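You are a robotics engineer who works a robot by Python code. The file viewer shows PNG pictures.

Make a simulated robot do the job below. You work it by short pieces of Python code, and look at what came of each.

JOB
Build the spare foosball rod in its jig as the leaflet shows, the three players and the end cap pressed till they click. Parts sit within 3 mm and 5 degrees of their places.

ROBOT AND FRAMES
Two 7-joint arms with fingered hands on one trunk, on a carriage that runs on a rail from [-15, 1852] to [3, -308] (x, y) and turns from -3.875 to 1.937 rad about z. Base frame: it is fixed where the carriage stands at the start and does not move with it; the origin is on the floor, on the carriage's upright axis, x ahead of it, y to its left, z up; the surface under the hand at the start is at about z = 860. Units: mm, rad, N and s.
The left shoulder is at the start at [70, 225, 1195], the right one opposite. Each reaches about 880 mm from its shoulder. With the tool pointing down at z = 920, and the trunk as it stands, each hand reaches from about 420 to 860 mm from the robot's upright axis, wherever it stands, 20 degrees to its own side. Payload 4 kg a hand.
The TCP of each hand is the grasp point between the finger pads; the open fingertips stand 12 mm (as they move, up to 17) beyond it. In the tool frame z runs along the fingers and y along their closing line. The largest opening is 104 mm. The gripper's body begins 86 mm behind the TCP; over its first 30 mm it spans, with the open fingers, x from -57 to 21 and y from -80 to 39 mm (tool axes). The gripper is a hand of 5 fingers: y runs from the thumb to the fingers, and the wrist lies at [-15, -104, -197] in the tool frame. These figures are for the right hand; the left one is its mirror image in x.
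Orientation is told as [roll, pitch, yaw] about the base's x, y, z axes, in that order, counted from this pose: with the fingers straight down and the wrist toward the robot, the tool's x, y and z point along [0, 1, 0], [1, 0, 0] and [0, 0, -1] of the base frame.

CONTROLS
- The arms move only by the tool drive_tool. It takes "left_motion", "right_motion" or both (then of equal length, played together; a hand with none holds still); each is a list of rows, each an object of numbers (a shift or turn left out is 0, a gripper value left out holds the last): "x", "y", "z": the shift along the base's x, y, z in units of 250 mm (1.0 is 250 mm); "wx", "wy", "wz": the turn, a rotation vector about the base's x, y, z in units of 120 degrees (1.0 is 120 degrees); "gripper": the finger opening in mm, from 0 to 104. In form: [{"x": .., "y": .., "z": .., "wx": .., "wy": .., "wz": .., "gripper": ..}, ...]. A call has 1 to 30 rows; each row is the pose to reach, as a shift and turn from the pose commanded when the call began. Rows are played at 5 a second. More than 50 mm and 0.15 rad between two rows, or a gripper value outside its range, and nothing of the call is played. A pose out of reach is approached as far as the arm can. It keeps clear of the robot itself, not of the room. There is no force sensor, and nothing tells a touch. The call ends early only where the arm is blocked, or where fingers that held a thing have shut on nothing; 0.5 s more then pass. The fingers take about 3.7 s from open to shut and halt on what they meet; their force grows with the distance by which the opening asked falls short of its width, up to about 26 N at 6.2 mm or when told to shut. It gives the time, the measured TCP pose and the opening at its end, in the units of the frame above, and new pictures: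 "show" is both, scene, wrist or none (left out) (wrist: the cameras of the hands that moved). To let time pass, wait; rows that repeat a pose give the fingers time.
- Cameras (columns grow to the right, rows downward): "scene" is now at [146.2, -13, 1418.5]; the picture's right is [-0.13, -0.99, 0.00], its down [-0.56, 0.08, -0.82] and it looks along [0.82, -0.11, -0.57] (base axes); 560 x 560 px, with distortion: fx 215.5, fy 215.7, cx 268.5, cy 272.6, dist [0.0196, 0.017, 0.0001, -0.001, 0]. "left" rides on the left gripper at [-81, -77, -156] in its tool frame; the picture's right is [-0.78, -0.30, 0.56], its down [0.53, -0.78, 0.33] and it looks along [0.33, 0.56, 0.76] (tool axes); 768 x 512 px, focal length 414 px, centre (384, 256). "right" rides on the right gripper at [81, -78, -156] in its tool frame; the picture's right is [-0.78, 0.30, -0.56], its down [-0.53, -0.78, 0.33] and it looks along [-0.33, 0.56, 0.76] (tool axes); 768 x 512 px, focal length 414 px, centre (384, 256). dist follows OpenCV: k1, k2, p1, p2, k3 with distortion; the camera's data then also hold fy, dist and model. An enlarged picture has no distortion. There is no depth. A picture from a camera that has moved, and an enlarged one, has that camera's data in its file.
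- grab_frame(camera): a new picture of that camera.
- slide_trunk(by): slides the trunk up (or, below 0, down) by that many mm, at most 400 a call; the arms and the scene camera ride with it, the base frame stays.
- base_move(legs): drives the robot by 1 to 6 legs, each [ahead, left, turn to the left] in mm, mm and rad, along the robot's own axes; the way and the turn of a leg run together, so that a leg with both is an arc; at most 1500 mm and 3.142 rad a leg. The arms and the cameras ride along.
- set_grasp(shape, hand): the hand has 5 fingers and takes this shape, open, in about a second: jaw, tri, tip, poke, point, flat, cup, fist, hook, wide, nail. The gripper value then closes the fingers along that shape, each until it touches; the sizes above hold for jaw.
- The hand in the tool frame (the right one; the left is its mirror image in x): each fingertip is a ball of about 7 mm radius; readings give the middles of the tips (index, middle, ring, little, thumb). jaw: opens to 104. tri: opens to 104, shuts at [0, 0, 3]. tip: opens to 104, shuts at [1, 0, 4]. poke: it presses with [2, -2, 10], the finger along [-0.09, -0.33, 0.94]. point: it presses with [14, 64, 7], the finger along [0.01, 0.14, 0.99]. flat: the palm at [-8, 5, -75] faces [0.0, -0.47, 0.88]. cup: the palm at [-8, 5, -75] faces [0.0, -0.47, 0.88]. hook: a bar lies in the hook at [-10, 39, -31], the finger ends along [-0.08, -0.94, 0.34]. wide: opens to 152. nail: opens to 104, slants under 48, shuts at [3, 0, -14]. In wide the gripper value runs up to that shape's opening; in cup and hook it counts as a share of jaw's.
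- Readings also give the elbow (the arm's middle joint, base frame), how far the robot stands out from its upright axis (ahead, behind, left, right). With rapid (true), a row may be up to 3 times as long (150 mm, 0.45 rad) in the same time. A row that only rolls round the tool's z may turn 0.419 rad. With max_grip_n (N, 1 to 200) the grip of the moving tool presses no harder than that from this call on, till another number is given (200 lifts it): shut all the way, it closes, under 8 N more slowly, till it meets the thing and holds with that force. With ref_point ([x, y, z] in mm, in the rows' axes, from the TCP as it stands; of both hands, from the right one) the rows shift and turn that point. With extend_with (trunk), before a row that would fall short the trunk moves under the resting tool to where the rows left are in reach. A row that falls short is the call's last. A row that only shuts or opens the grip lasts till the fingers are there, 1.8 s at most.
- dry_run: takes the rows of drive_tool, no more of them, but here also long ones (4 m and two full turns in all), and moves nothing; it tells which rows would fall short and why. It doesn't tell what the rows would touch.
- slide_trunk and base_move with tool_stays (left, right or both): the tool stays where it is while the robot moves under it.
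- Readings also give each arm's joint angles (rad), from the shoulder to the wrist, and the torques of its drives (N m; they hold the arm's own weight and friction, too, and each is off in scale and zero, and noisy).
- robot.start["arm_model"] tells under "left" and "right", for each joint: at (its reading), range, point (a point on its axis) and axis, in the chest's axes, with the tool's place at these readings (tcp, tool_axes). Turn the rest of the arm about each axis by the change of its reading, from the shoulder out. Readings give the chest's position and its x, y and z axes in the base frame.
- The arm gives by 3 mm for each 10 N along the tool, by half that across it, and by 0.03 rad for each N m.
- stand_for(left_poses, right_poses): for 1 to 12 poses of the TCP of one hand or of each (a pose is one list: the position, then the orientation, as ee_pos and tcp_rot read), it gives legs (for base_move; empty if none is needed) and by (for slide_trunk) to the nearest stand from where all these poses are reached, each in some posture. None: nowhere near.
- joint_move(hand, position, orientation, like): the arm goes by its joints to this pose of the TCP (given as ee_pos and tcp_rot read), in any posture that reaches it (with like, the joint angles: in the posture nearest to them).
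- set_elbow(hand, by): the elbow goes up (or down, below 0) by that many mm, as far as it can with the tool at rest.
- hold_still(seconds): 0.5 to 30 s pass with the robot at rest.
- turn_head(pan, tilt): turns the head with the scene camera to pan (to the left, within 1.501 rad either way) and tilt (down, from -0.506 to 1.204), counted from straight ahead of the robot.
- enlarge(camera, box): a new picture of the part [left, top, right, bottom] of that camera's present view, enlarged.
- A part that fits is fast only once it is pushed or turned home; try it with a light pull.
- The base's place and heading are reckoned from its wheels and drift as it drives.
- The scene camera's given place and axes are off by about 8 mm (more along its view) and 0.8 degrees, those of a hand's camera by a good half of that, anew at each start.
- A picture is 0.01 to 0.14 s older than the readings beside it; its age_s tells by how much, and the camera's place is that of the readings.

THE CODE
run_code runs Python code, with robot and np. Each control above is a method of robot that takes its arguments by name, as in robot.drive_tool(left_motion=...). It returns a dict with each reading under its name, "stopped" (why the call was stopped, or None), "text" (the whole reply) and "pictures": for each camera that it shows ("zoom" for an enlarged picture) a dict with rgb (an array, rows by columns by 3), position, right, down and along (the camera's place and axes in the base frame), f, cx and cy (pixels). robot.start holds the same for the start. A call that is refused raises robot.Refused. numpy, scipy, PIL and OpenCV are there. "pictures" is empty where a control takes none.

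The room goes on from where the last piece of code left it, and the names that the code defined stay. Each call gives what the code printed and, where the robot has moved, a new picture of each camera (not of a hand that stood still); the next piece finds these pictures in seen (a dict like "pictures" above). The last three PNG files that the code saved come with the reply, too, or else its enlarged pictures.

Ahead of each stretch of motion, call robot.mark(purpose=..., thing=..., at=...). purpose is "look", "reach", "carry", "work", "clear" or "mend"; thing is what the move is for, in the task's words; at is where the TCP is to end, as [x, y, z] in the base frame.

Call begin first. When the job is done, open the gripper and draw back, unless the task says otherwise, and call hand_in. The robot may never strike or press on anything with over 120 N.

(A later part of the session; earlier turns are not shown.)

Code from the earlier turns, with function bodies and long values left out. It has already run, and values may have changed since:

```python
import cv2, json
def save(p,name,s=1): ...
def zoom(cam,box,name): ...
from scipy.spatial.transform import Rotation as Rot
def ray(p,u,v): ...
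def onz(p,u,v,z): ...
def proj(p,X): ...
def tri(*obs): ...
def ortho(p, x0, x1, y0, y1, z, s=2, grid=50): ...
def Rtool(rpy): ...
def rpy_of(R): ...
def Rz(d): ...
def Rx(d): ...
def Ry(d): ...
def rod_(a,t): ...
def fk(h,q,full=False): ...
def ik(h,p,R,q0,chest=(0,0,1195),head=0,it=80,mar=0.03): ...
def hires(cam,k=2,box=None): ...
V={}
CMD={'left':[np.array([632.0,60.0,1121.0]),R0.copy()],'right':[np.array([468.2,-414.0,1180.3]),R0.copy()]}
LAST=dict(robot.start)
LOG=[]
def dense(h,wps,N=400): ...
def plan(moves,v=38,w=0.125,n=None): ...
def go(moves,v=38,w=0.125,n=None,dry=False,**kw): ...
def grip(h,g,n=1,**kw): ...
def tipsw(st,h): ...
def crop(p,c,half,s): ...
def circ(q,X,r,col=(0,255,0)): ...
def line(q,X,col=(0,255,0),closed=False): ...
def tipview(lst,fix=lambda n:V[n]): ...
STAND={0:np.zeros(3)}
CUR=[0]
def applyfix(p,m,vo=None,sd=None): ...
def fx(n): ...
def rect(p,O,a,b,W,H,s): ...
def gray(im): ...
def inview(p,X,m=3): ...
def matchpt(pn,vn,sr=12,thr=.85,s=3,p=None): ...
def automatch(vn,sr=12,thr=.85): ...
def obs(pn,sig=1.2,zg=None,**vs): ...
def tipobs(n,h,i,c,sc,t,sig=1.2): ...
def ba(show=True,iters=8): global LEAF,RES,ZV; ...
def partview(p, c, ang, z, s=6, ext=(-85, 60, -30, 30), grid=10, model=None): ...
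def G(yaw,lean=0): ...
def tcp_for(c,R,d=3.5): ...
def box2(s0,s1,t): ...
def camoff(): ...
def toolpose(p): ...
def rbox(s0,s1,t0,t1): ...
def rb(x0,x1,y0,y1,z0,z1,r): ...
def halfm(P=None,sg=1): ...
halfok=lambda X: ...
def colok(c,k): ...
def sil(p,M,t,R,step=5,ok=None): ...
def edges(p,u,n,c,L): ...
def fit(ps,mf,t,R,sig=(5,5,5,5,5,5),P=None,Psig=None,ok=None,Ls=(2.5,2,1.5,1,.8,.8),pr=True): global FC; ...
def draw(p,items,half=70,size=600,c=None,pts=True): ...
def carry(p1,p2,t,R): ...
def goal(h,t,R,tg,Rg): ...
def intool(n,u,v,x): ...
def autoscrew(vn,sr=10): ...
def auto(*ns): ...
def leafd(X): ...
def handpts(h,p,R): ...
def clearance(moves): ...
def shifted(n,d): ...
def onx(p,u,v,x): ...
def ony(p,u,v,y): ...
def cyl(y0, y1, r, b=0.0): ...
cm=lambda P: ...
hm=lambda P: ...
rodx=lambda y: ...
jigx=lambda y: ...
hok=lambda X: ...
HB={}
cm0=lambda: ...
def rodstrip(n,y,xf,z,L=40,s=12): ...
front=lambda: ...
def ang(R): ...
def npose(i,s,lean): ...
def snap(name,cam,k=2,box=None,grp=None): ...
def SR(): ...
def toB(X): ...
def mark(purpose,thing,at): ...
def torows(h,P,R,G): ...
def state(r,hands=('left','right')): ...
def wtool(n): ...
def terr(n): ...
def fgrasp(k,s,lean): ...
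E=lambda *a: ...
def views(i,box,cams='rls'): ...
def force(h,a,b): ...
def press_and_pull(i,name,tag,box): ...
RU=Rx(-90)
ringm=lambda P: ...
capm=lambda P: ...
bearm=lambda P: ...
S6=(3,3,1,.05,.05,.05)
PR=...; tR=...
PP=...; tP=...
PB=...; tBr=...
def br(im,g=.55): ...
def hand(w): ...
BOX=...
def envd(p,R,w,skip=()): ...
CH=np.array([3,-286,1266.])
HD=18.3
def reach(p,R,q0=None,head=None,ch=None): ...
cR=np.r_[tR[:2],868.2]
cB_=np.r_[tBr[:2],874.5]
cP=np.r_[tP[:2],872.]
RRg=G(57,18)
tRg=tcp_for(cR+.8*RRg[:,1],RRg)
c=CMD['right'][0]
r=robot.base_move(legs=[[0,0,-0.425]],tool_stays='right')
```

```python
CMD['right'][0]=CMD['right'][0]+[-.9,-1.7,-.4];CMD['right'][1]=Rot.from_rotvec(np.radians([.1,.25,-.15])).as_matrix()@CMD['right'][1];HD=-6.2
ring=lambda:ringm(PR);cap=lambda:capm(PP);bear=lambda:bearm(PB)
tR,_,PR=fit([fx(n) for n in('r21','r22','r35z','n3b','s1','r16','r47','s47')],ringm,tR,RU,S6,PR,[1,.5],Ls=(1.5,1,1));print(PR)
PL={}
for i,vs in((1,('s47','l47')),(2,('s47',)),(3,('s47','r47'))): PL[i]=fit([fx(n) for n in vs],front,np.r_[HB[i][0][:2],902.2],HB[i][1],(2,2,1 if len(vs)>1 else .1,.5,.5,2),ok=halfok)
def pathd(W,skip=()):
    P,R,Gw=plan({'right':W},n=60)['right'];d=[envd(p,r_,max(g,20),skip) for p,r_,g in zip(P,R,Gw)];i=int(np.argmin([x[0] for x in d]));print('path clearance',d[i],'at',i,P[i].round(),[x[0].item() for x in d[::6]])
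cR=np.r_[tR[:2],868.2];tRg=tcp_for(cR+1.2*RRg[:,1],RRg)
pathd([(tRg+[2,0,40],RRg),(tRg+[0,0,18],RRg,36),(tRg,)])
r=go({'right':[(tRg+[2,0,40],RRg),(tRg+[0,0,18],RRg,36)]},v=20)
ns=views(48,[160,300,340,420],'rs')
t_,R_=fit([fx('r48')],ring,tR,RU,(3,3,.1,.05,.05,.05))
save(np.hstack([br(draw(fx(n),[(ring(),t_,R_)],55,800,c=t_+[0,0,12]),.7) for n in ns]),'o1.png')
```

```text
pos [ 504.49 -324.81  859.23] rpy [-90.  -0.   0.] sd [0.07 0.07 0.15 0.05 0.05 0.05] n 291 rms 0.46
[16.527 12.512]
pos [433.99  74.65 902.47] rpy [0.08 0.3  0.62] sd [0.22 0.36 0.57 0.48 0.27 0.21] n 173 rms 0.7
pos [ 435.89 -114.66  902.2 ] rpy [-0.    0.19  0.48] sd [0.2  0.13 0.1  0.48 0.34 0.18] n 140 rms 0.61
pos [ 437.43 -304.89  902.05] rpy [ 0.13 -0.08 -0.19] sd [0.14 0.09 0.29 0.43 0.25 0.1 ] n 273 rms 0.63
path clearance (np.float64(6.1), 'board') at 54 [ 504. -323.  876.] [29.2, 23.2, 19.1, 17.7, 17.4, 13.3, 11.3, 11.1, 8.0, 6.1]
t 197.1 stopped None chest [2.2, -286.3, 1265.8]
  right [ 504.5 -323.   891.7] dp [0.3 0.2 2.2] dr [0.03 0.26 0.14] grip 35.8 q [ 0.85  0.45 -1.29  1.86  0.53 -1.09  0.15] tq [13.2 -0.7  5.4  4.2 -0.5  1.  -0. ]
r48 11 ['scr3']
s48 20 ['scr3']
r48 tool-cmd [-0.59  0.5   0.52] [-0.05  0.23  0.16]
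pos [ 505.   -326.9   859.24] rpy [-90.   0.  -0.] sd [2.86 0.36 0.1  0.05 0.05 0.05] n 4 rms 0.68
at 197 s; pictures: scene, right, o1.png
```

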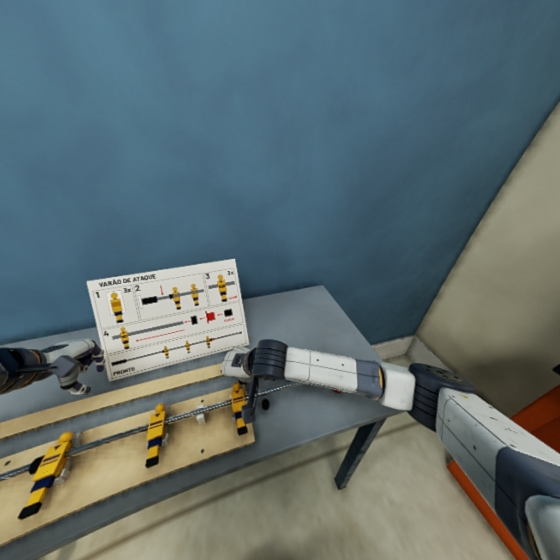

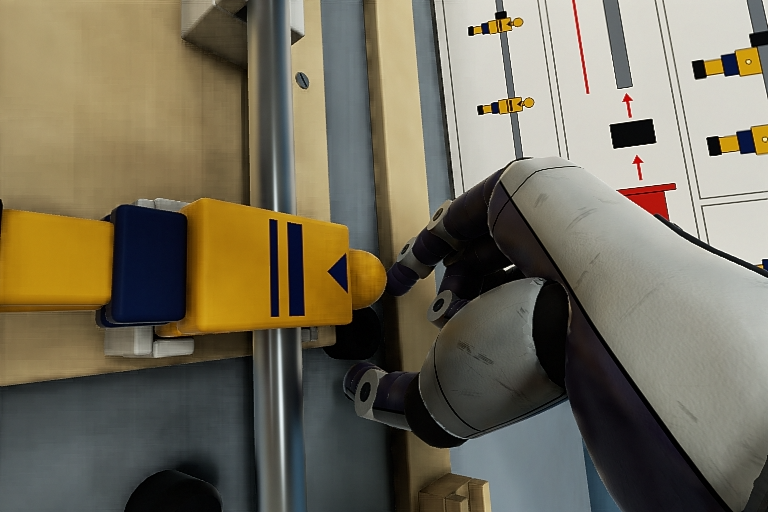

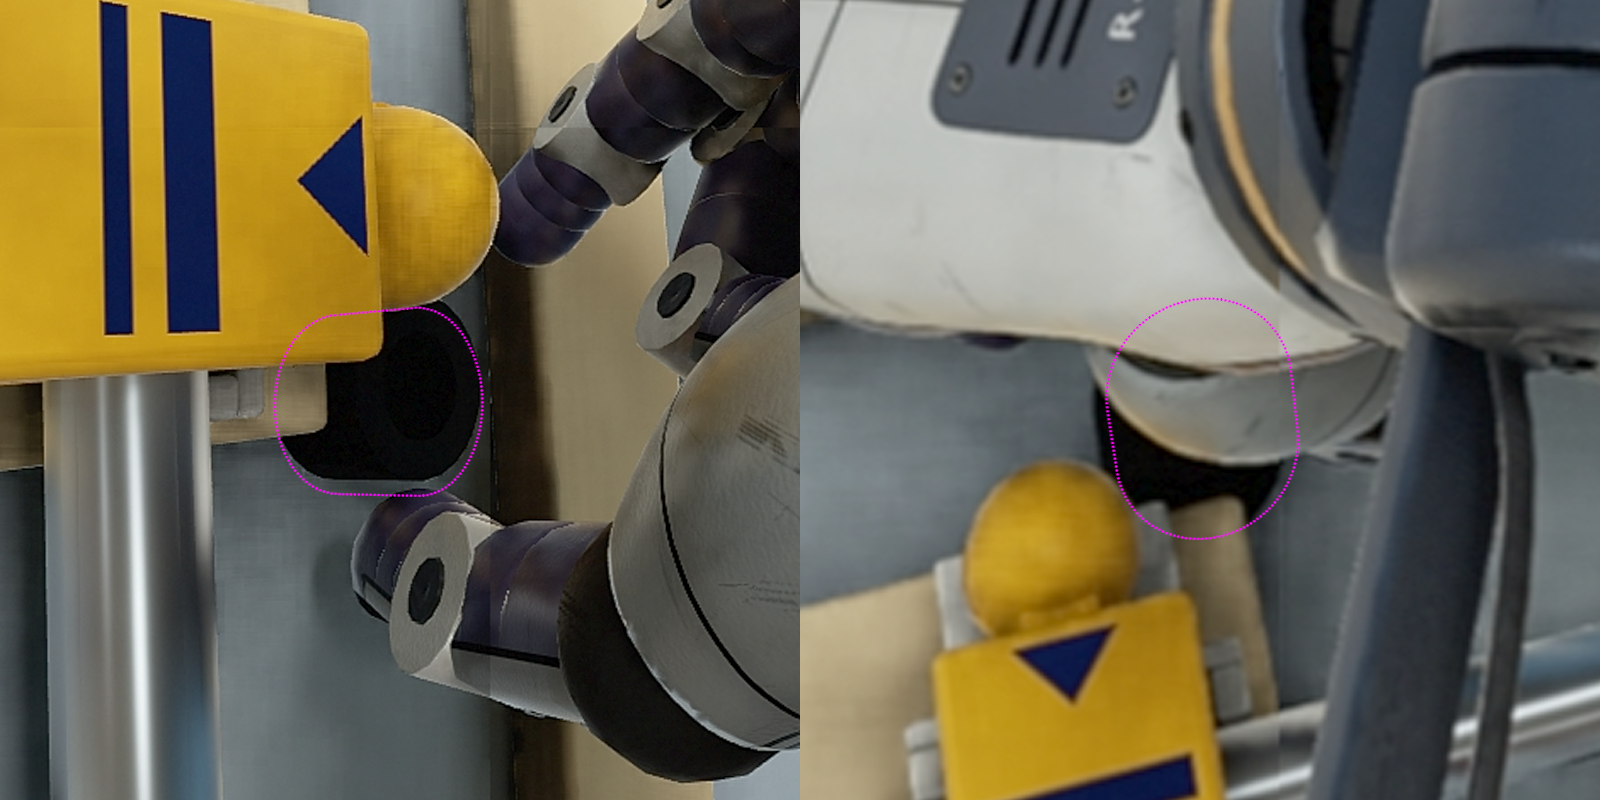

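```python
_edges=edges
def edges(p,u,n,c,L):
    if c!='d':return _edges(p,u,n,c,L)
    if len(u)==0:return np.zeros(0),np.zeros(0,bool)
    s=np.arange(-L-4,L+4.01,.5);tg=np.c_[-n[:,1],n[:,0]];pr=0
    for k in(-2,-1,0,1,2):
        q=(u[:,None]+s[None,:,None]*n[:,None]+k*tg[:,None]-.5).astype(np.float32);pr=pr+cv2.remap(p['rgb'],q[...,0],q[...,1],cv2.INTER_LINEAR).astype(float)/5
    m=pr.max(2);g=m[:,10:-6]-m[:,6:-10];ins=m[:,2:-14];out=m[:,15:-1];ss=s[8:-8];sat=ins-pr.min(2)[:,2:-14]
    pk=np.zeros_like(g,bool);pk[:,1:-1]=(g[:,1:-1]>=g[:,:-2])&(g[:,1:-1]>=g[:,2:])
    sc=np.clip(g,0,40)*pk*(ins<55)*(sat<9)*(out>ins*1.35+8)*(out>36)*np.exp(-.5*(ss/L)**2)
    i=sc.argmax(1);ar=np.arange(len(u));good=sc[ar,i]>6;i=np.clip(i,1,g.shape[1]-2);den=g[ar,i-1]-2*g[ar,i]+g[ar,i+1];h,w=p['rgb'].shape[:2]
    return ss[i]+.25*(g[ar,i-1]-g[ar,i+1])/np.where(den<-1e-6,den,-1e9),good&(u[:,0]>L)&(u[:,0]<w-L)&(u[:,1]>L)&(u[:,1]<h-L)
ring=lambda:[(a,'d') for a,_ in ringm(PR)];cap=lambda:[(a,'d') for a,_ in capm(PP)]
tRg=tRg+[.2,-.3,-.5]
r=go({'right':[(tRg,RRg,36)]},v=9)
r=grip('right',19,max_grip_n=14);print(r['right_fingertips'])
HZ=[256,250,512,421]
snap('r49','right');auto('r49');ba(False);terr('r49')
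if 17<r['right_grip_width']<27:
    mark('carry','bumper',(440,-650,903))
    r=go({'right':[(tRg+[2,-2,25],),(tRg+[6,-45,60],)]},v=20);print(r['right_fingertips'])
    ns=views(50,[160,300,340,420],'rs');snap('r50z','right',3,HZ,grp='r50')
    t_,R_=carry(fx('r49'),fx('r50'),tR,RU);print(t_);t50,R50=fit([fx('r50z')],ring,t_,R_,(2,2,2,5,5,5))
    save(np.hstack([br(draw(fx(n),[(ring(),t50,R50)],40,800,c=t50+[0,0,8]),.7) for n in('r50z','s50')]),'o1.png')
```

```text
t 198.5 stopped None chest [1.5, -287.0, 1265.0]
  right [ 506.4 -322.6  872.8] dp [2.  0.9 1.8] dr [-0.03  0.17  0.14] grip 35.9 q [ 0.82  0.44 -1.3   1.82  0.51 -1.05  0.14] tq [11.9 -0.9  4.5  3.1 -0.4  0.6 -0. ]
t 200.1 stopped None chest [1.8, -287.0, 1265.0]
  right [ 507.1 -322.1  873. ] dp [2.7 1.4 2. ] dr [0.   0.01 0.14] grip 22.1 q [ 0.82  0.44 -1.3   1.82  0.5  -1.04  0.14] tq [11.6 -0.3  4.1  3.7 -0.   0.6 -0. ]
[[0.5, 17.5, 4.1], [-8.4, -3.8, -53.5], [-24.9, -7.0, -61.0], [-36.3, -8.2, -67.1], [0.0, -15.0, 1.9]]
r49 12 []
r49 tool-cmd [1.75 1.82 0.88] [0.02 0.06 0.08]
t 201.9 stopped None chest [2.7, -286.3, 1265.9]
  right [ 510.5 -367.5  930.6] dp [ 0.   1.  -0.4] dr [ 0.05 -0.02  0.14] grip 22.2 q [ 0.91  0.57 -1.24  1.95  0.67 -1.1   0.1 ] tq [13.6  0.7  5.5  2.9 -0.4  1.1 -0. ]
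[[0.7, 17.4, 3.3], [-7.6, -2.6, -58.2], [-25.0, -3.9, -66.6], [-37.2, -4.6, -70.3], [-0.5, -17.0, 2.9]]
r50 15 ['scr3']
s50 20 ['scr3']
r50 tool-cmd [ 0.59  0.86 -0.14] [ 0.08 -0.04  0.14]
[ 509.338 -370.746  918.195]
pos [ 511.02 -367.35  919.05] rpy [-91.     0.08   0.32] sd [0.94 0.21 0.67 1.35 1.74 4.74] n 56 rms 0.25
at 202 s; pictures: scene, right, o1.png
```

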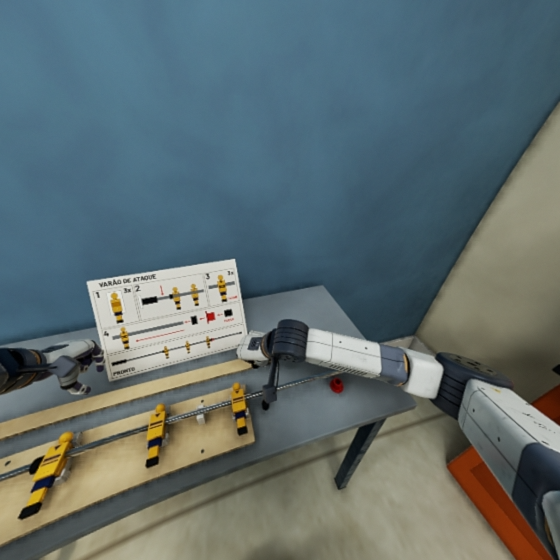

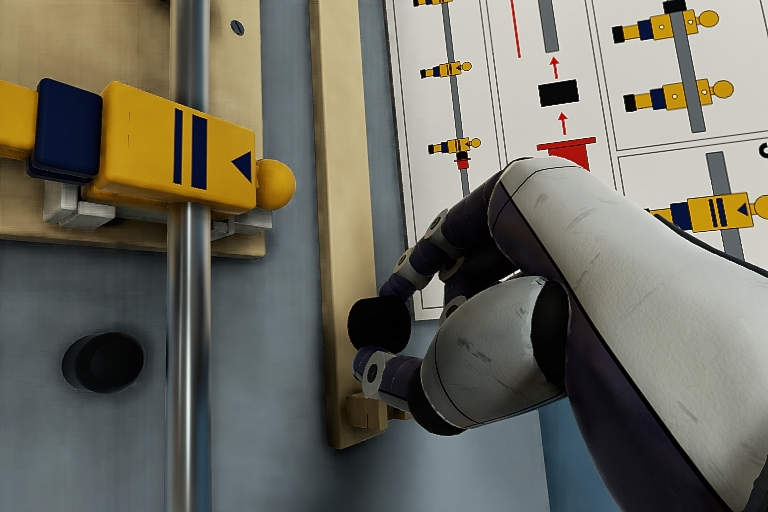

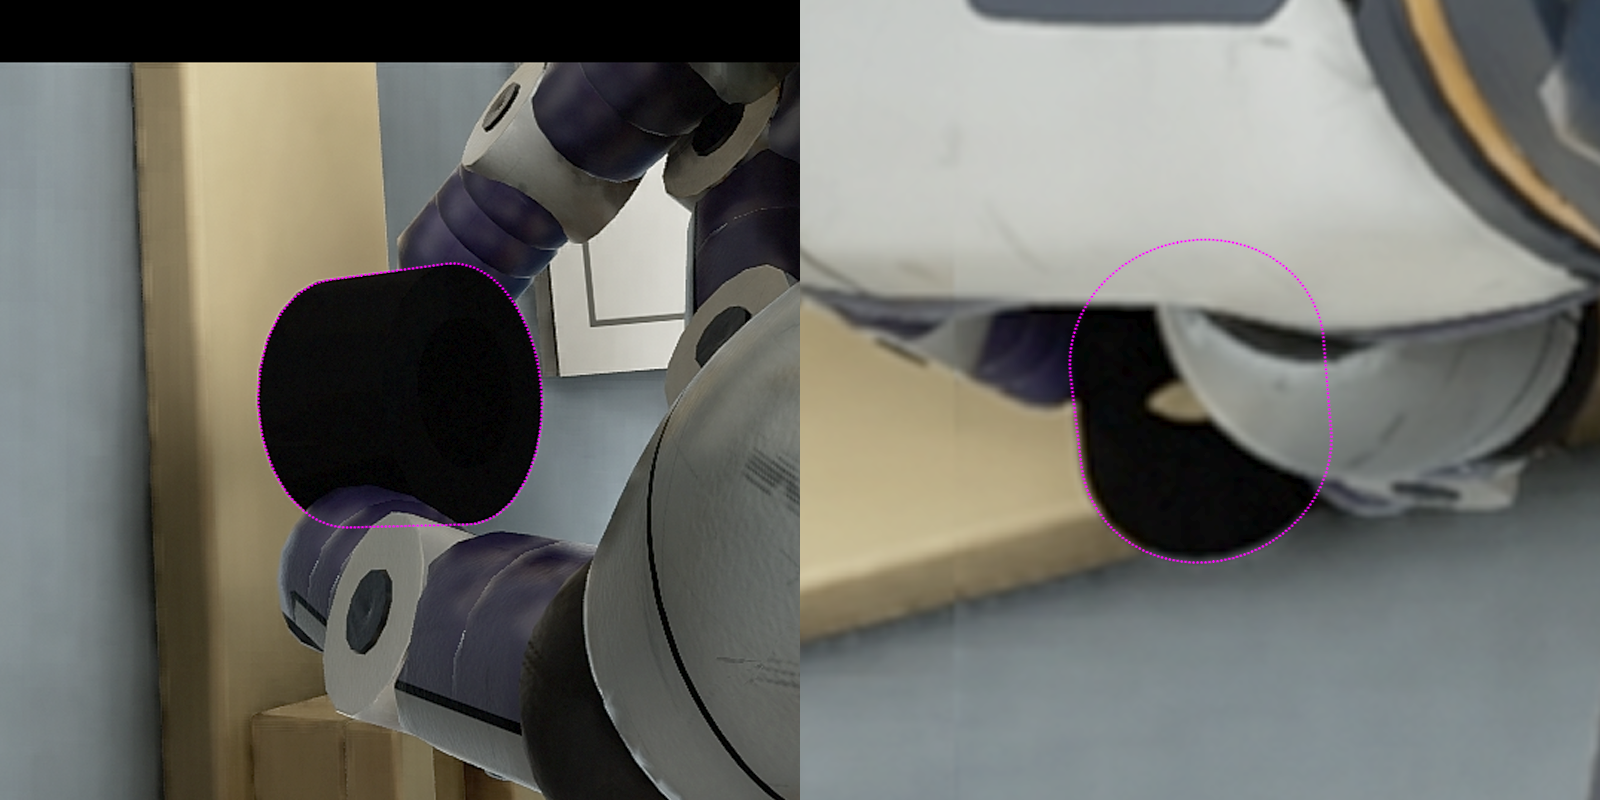

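```python
t50,R50=fit([fx('r50z'),fx('s50')],ring,t50,R50,(2,2,2,5,5,.1),Ls=(1,.8))
fit([fx('r50'),fx('s50')],front,*PL[3],(2,2,1,1,1,2),ok=halfok)
rodm=lambda:[(np.vstack([cyl(1,60,7),cyl(0,5,6)]),'a')];rodok=lambda X:X[:,1]<45;RJ=Rz(.52)
print(tri((fx('r23z'),192.7,444.7),(fx('s22'),1561,759)))
tE,_=fit([fx(n) for n in('r23z','s22','s21')],rodm,(440,-633,902.6),RJ,(2,2,2,.02,.02,.02),ok=rodok,Ls=(1.5,1,1,.7))
save(np.hstack([draw(fx(n),[(rodm(),tE,RJ)],30,480,c=tE+[0,10,0]) for n in('r23z','s22','s21','s41')]),'o1.png')
def align(h,t,R,tgt,Rnom):
    # tool pose that puts the held part's leading face at tgt with its axis along the rod, nearest to the tool orientation Rnom
    Rc=CMD[h][1];ax=Rnom@Rc.T@R[:,1];v=np.cross(ax,RJ[:,1]);Rg=Rot.from_rotvec(v/max(np.linalg.norm(v),1e-9)*np.arcsin(min(1,np.linalg.norm(v)))).as_matrix()@Rnom
    return np.array(tgt)+Rg@Rc.T@(CMD[h][0]-t),Rg
tg,Rg=align('right',t50,R50,tE+[.6,-15,0],G(.5,-72));print(tg)
W=[((500,-560,965),G(30,-25)),(tg+[8,-25,30],G(5,-65)),(tg,Rg)]
pathd(W);d=go({'right':W+[(tg+[0,40,0],)]},dry=True)
```

```text
pos [ 511.59 -367.33  918.67] rpy [-90.88  -0.66   0.32] sd [0.55 0.19 0.4  1.24 1.49 0.1 ] n 83 rms 0.36
pos [ 437.04 -304.71  902.39] rpy [ 0.71 -0.25 -0.04] sd [0.12 0.11 0.21 0.65 0.29 0.14] n 238 rms 0.68
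(array([ 438.151, -632.743,  903.89 ]), [0.4, 0.4])
pos [ 438.92 -632.57  904.34] rpy [0.   0.   0.52] sd [0.1  0.17 0.23 0.02 0.02 0.02] n 109 rms 0.82
[ 437.934 -659.939  904.438]
path clearance (np.float64(8.1), 'table') at 59 [ 438. -660.  904.] [44.1, 43.6, 59.4, 62.6, 61.8, 57.5, 46.7, 42.2, 48.1, 32.9]
20 rows; every row is in reach
right fingertips at the last pose, as now bent (base frame): [[457.0, -616.0, 904.0], [436.0, -678.0, 914.0], [435.0, -689.0, 900.0], [434.0, -697.0, 890.0], [422.0, -616.0, 904.0]]
at 202 s; pictures: scene, o1.png
```

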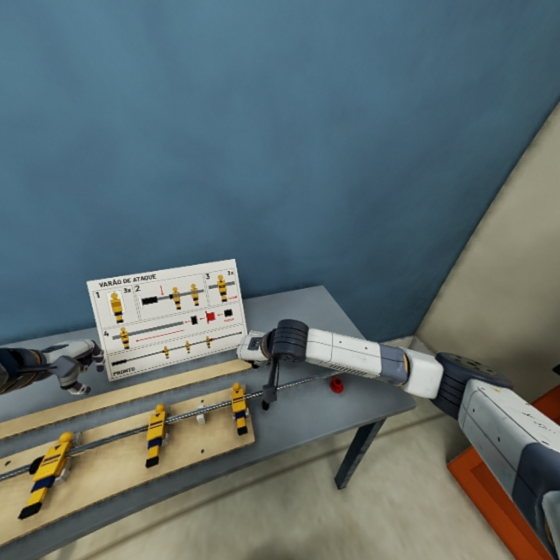

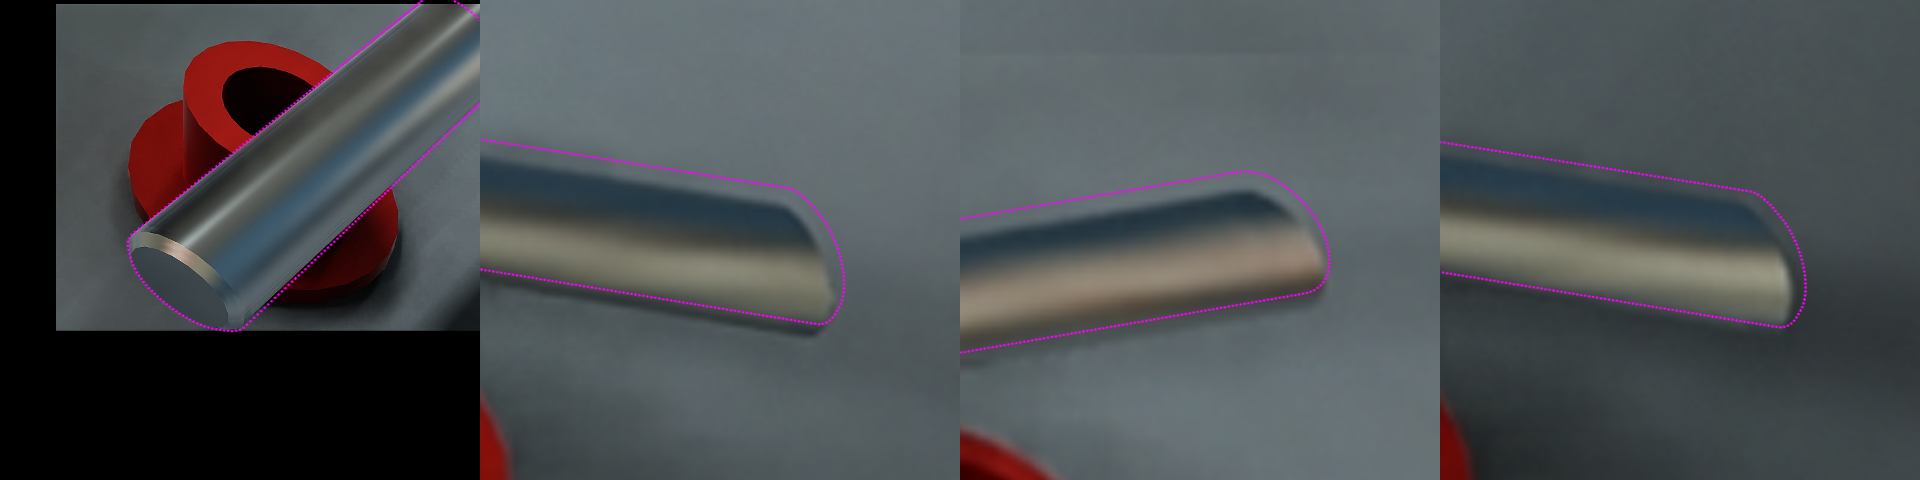

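```python
tE,_=fit([fx(n) for n in('r23z','s22','s21')],rodm,(438.0,-631.8,902.2),RJ,(1,1,1,.02,.02,.02),ok=rodok,Ls=(.6,.5,.5))
tg,Rg=align('right',t50,R50,tE+[1.2,-15,0.3],G(.5,-72));print(tg)
W=[((500,-560,965),G(30,-25)),(tg+[8,-25,30],G(5,-65)),(tg,Rg)]
r=go({'right':W});print(r['right_fingertips'])
SB=[290,330,383,423]
def eviews(i):
    snap('r%d'%i,'right');snap('s%d'%i,'scene',4,[110,260,390,470]);auto('r%d'%i,'s%d'%i);ba(False);terr('r%d'%i)
    snap('r%dz'%i,'right',3,HZ,grp='r%d'%i);snap('s%dz'%i,'scene',8,[315,338,385,408],grp='s%d'%i);return ['r%dz'%i,'s%dz'%i]
ns=eviews(51)
t_,R_=carry(fx('r50'),fx('r51'),t50,R50);print(t_)
save(np.hstack([br(draw(fx(n),[(ring(),t_,R_),(rodm(),tE,RJ)],42,900,c=tE+[0,-8,0]),.7) for n in ns]),'o1.png')
```

```text
pos [ 438.03 -631.5   902.21] rpy [-0.    0.    0.52] sd [0.06 0.13 0.13 0.02 0.02 0.02] n 180 rms 0.47
[ 437.641 -658.866  902.607]
t 206.2 stopped None chest [2.7, -286.3, 1265.4]
  right [ 440.1 -656.5  903.6] dp [2.5 2.4 1. ] dr [-0.16  0.28  0.15] grip 22.1 q [ 0.03  0.96 -0.3   1.34  2.5  -1.   -0.44] tq [ 8.2 18.4  5.   3.4  1.  -0.3 -0.1]
[[-0.5, 16.7, 4.0], [-7.6, -2.6, -58.2], [-25.0, -3.9, -66.6], [-37.2, -4.6, -70.3], [-0.5, -17.0, 2.9]]
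r51 49 []
s51 56 ['scr3', 'scr4']
r51 tool-cmd [0.78 1.5  0.08] [-0.18  0.22 -0.12]
[ 438.956 -645.159  902.533]
at 206 s; pictures: scene, right, o1.png
```

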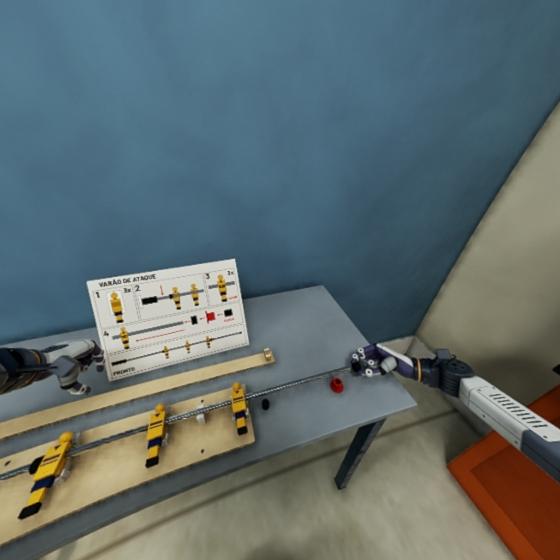

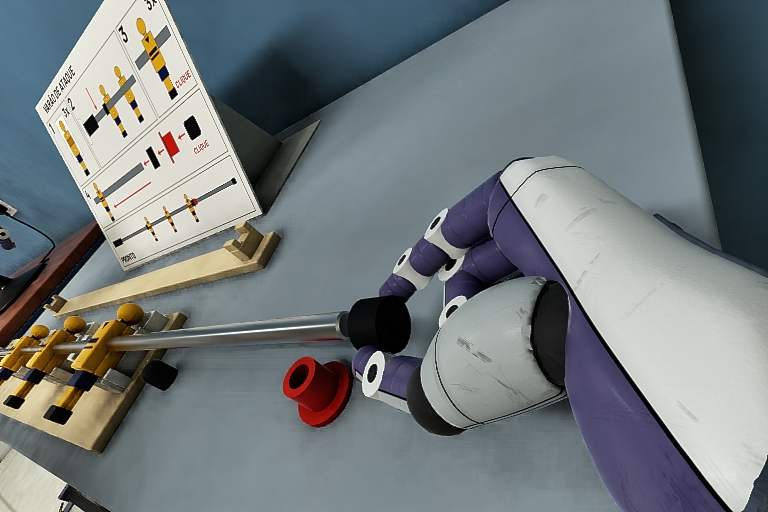

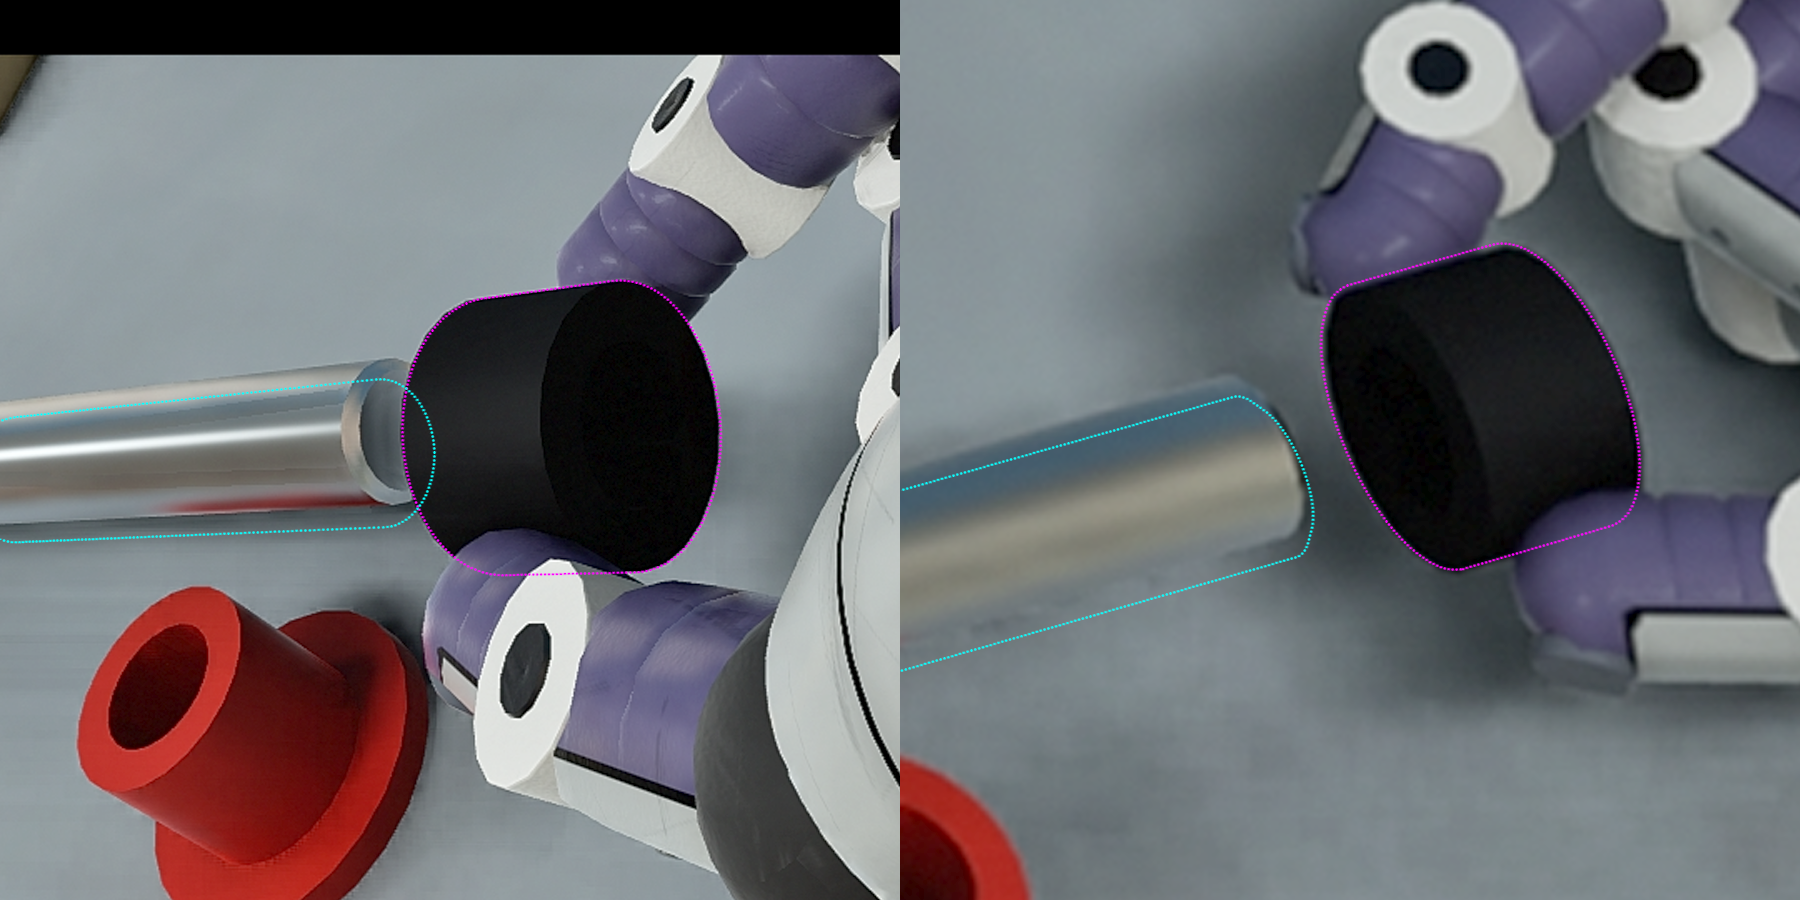

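```python
tE,_=fit([fx(n) for n in ns],rodm,(440.3,-631.6,902.3),RJ,(1,1,1,.02,.02,.02),ok=rodok,Ls=(.6,.5,.5))
t51,R51=fit([fx(n) for n in ns],ring,t_,R_,(2,2,2,5,.1,5),Ls=(1,.8,.6))
def circ3(q,c,R,r,col=(0,255,0)):
    for a in np.radians(np.arange(0,360,4)):
        u=proj(q,c+r*(np.cos(a)*R[:,0]+np.sin(a)*R[:,2]));cv2.circle(q['rgb'],tuple(np.round((u-.5)*16).astype(int).tolist()),10,col,-1,cv2.LINE_AA,4)
def endview(n,M,t,R,half=30,size=900,c=None):
    p=fx(n);c=tE+[0,-6,0] if c is None else c;k=p['f']/((c-p['position'])@p['along']);hp=int(half*k);q=crop(p,proj(p,c),hp,size/2/hp);q['rgb']=br(draw(p,[(M,t,R),(rodm(),tE,RJ)],half,size,c=c),.6)
    circ3(q,tE,RJ,6,(255,255,0));circ3(q,t,R,7.3);return q['rgb']
save(np.hstack([endview(n,ring(),t51,R51) for n in ns]),'o1.png')
tg,Rg=align('right',t51,R51,tE+[0,-3,0],CMD['right'][1]);print(tg-CMD['right'][0])
r=go({'right':[(tg,Rg)]},v=5,w=.04)
ns=eviews(52)
t_,R_=carry(fx('r51'),fx('r52'),t51,R51);print(t_)
tE2,_=fit([fx(n) for n in ns],rodm,tE,RJ,(1,1,1,.02,.02,.02),ok=lambda X:(X[:,1]<45)&(X[:,1]>10),Ls=(.6,.5,.5))
t52,R52=fit([fx(n) for n in ns],ring,t_,R_,(2,2,2,5,.1,5),Ls=(1,.8,.6))
save(np.hstack([endview(n,ring(),t52,R52) for n in ns]),'o2.png')
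```

```text
pos [ 440.   -631.45  902.49] rpy [-0.    0.    0.52] sd [0.25 0.29 0.4  0.02 0.02 0.02] n 108 rms 0.69
pos [ 438.71 -645.22  902.77] rpy [ 0.01 57.03  0.63] sd [0.16 0.09 0.15 0.88 0.1  0.93] n 123 rms 0.31
[ 1.264 10.766 -0.286]
t 207.7 stopped None chest [2.8, -286.3, 1265.5]
  right [ 439.5 -648.6  902.7] dp [ 0.5 -0.5  0.4] dr [0.08 0.17 0.08] grip 21.6 q [ 0.01  0.92 -0.24  1.36  2.44 -1.   -0.4 ] tq [ 8.1 16.3  5.1  3.4  1.1 -0.3 -0.1]
r52 59 []
s52 56 ['scr3', 'scr4']
r52 tool-cmd [ 0.23  0.76 -0.28] [0.15 0.07 0.02]
[ 439.406 -635.205  902.239]
pos [ 439.92 -631.45  902.44] rpy [-0.    0.    0.52] sd [0.38 1.   0.63 0.02 0.02 0.02] n 73 rms 0.6
pos [ 439.41 -635.    901.86] rpy [ 0.25 56.88  0.33] sd [0.17 0.1  0.15 1.03 0.1  0.97] n 107 rms 0.2
at 208 s; pictures: scene, right, o1.png, o2.png
```

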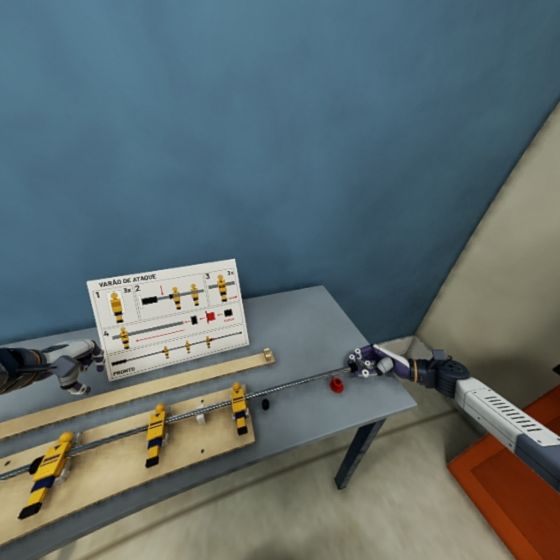

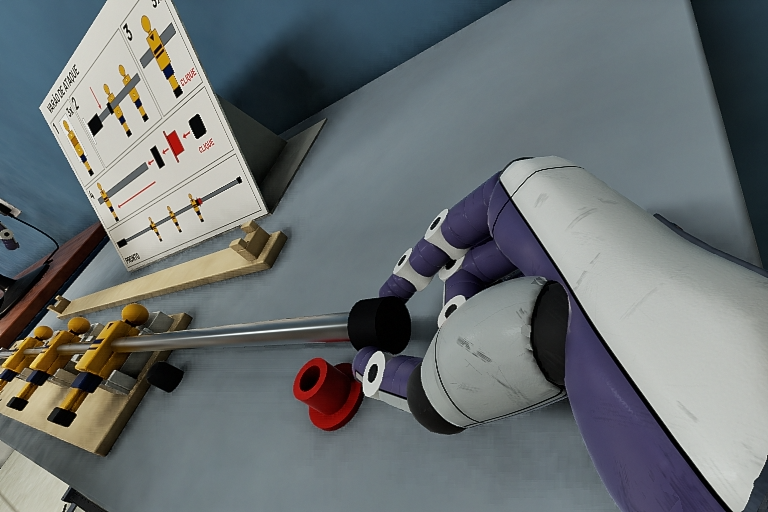

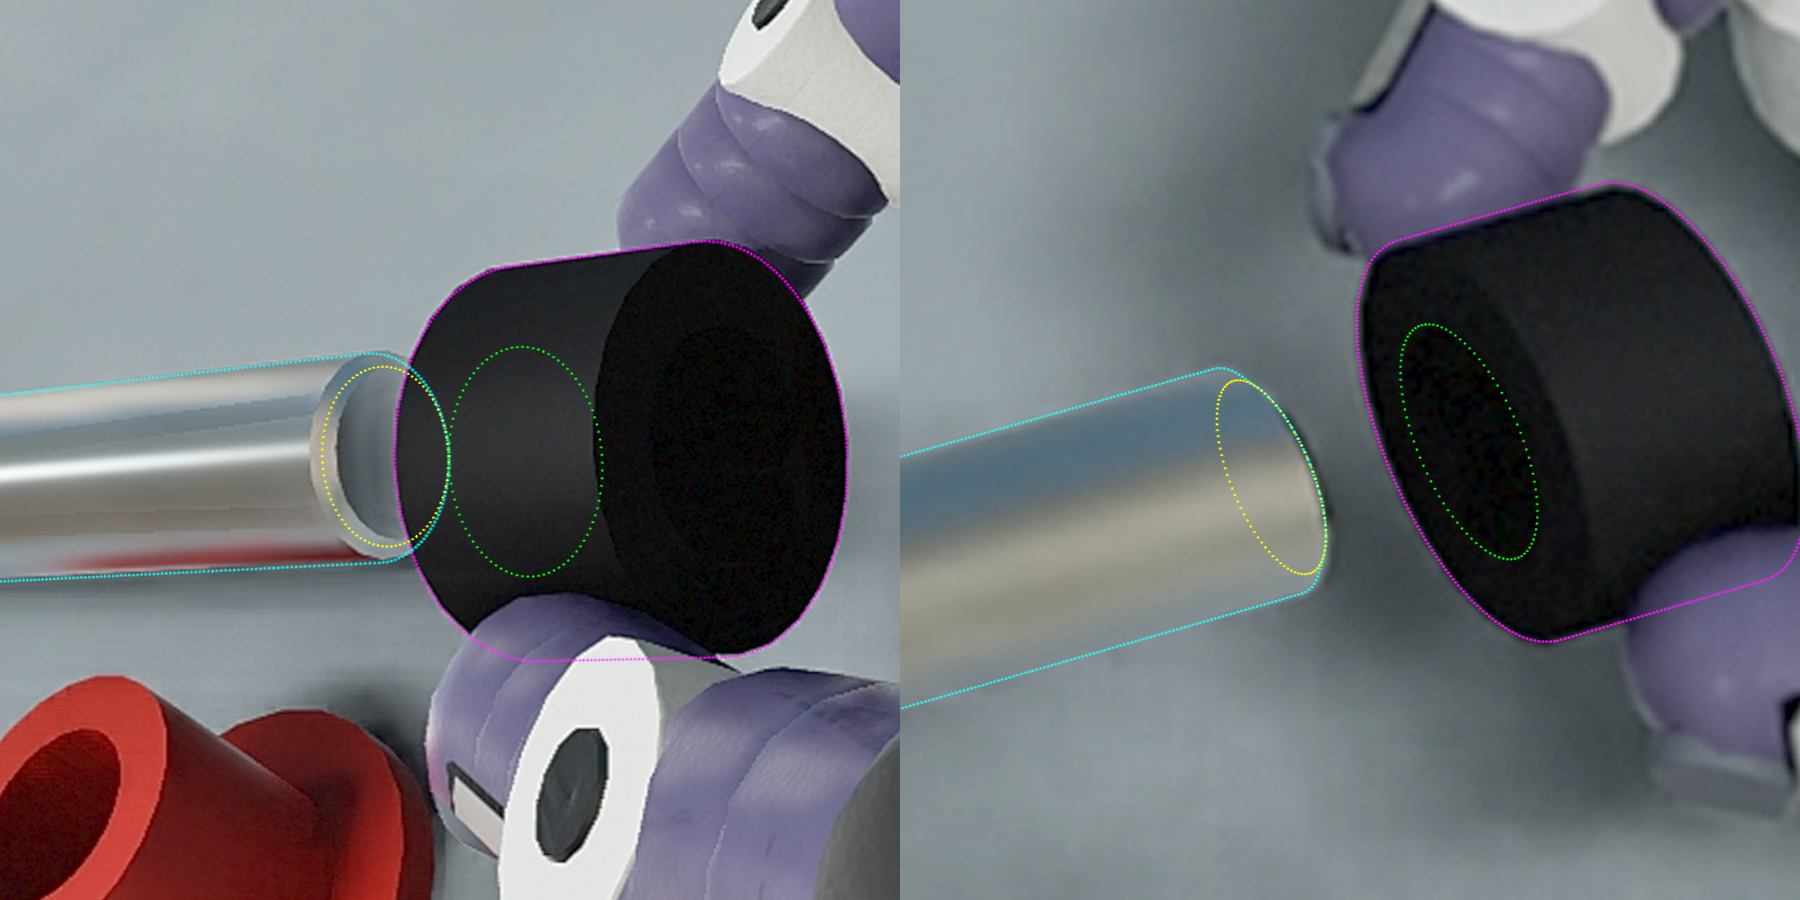

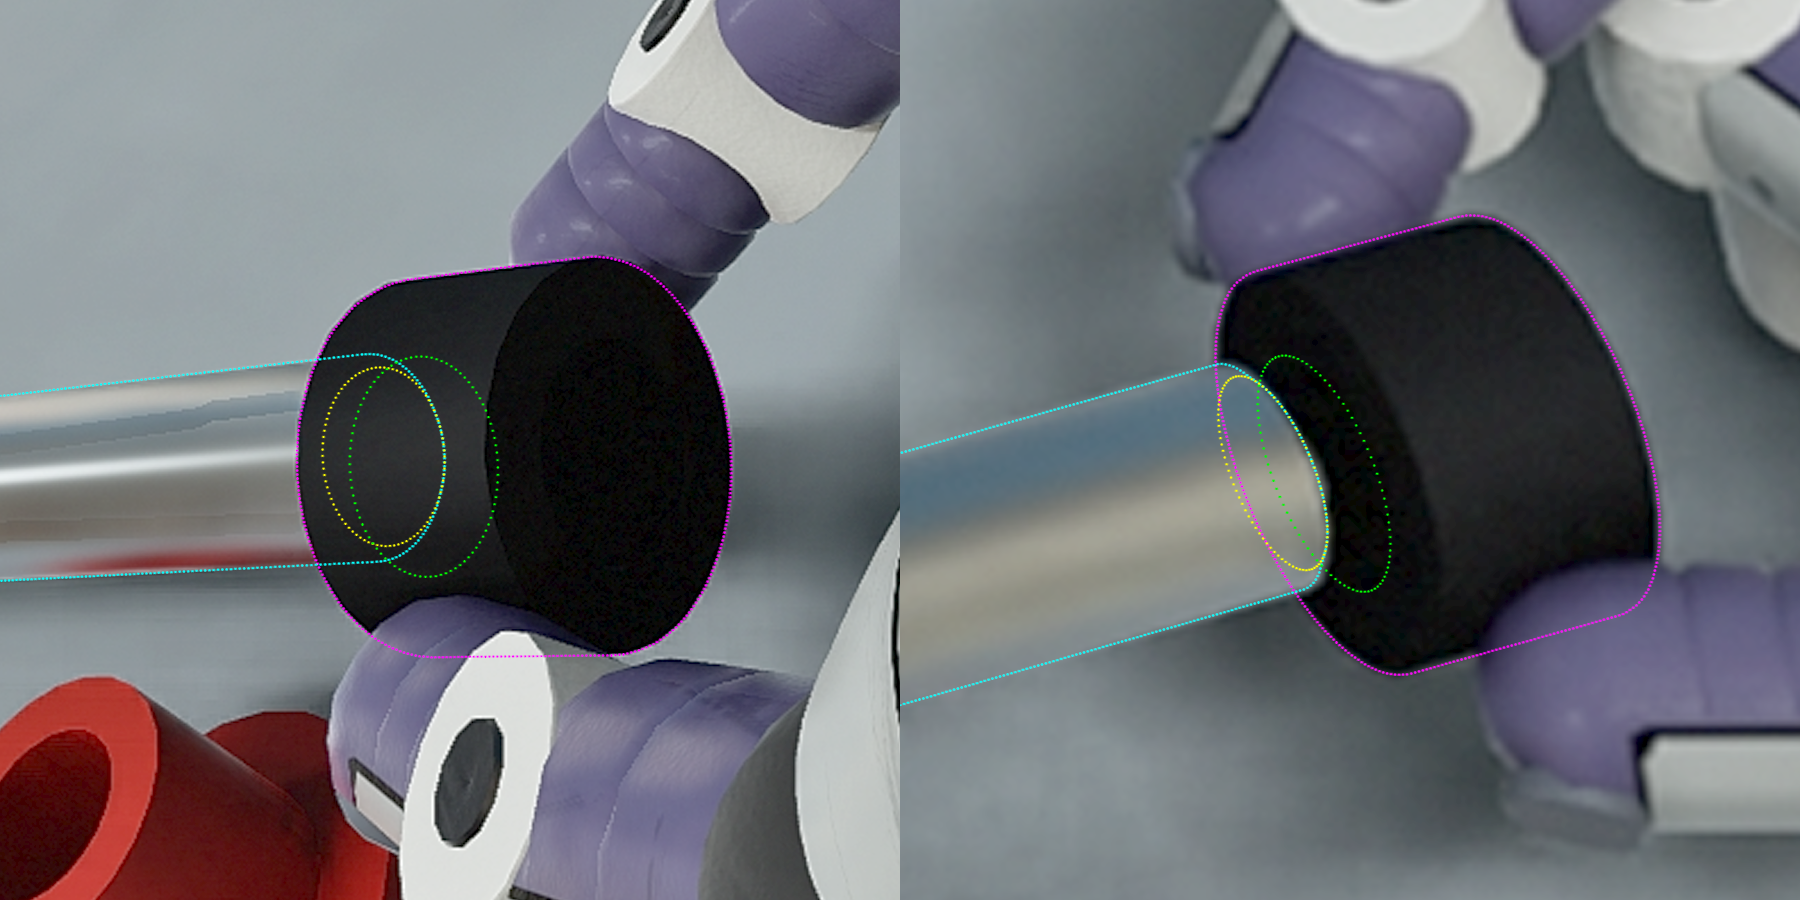

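```python
p0=CMD['right'][0].copy();i0=len(LOG)-1
pA=p0+[.55,2,.35];pB=pA+RJ[:,1]*7.5
mark('carry','bumper',pA+RJ[:,1]*24)
go({'right':[(pA,None,None),(pB,None,None)]},v=2.0)
print(force('right',LOG[i0],LOG[-1]))
vs=eviews(53)
t,R=carry(fx('r52z'),fx('r53z'),t52,R52);print(t)
save(np.hstack([endview(n,ring(),t,R) for n in vs]),'o1.png')
```

```text
t 209.5 stopped None chest [2.7, -286.3, 1265.5]
  right [ 441.1 -636.8  902.6] dp [ 1.7  1.8 -0.1] dr [0.08 0.17 0.08] grip 22.3 q [ 0.    0.91 -0.25  1.39  2.42 -0.97 -0.39] tq [ 7.3 17.4  5.4  4.3  1.  -0.1 -0.1]
[-0.6 -0.4  0. ]
r53 59 []
s53 56 ['scr3', 'scr4']
r53 tool-cmd [ 0.45  0.94 -0.4 ] [0.19 0.1  0.09]
[ 440.101 -625.315  902.233]
at 210 s; pictures: scene, right, o1.png
```

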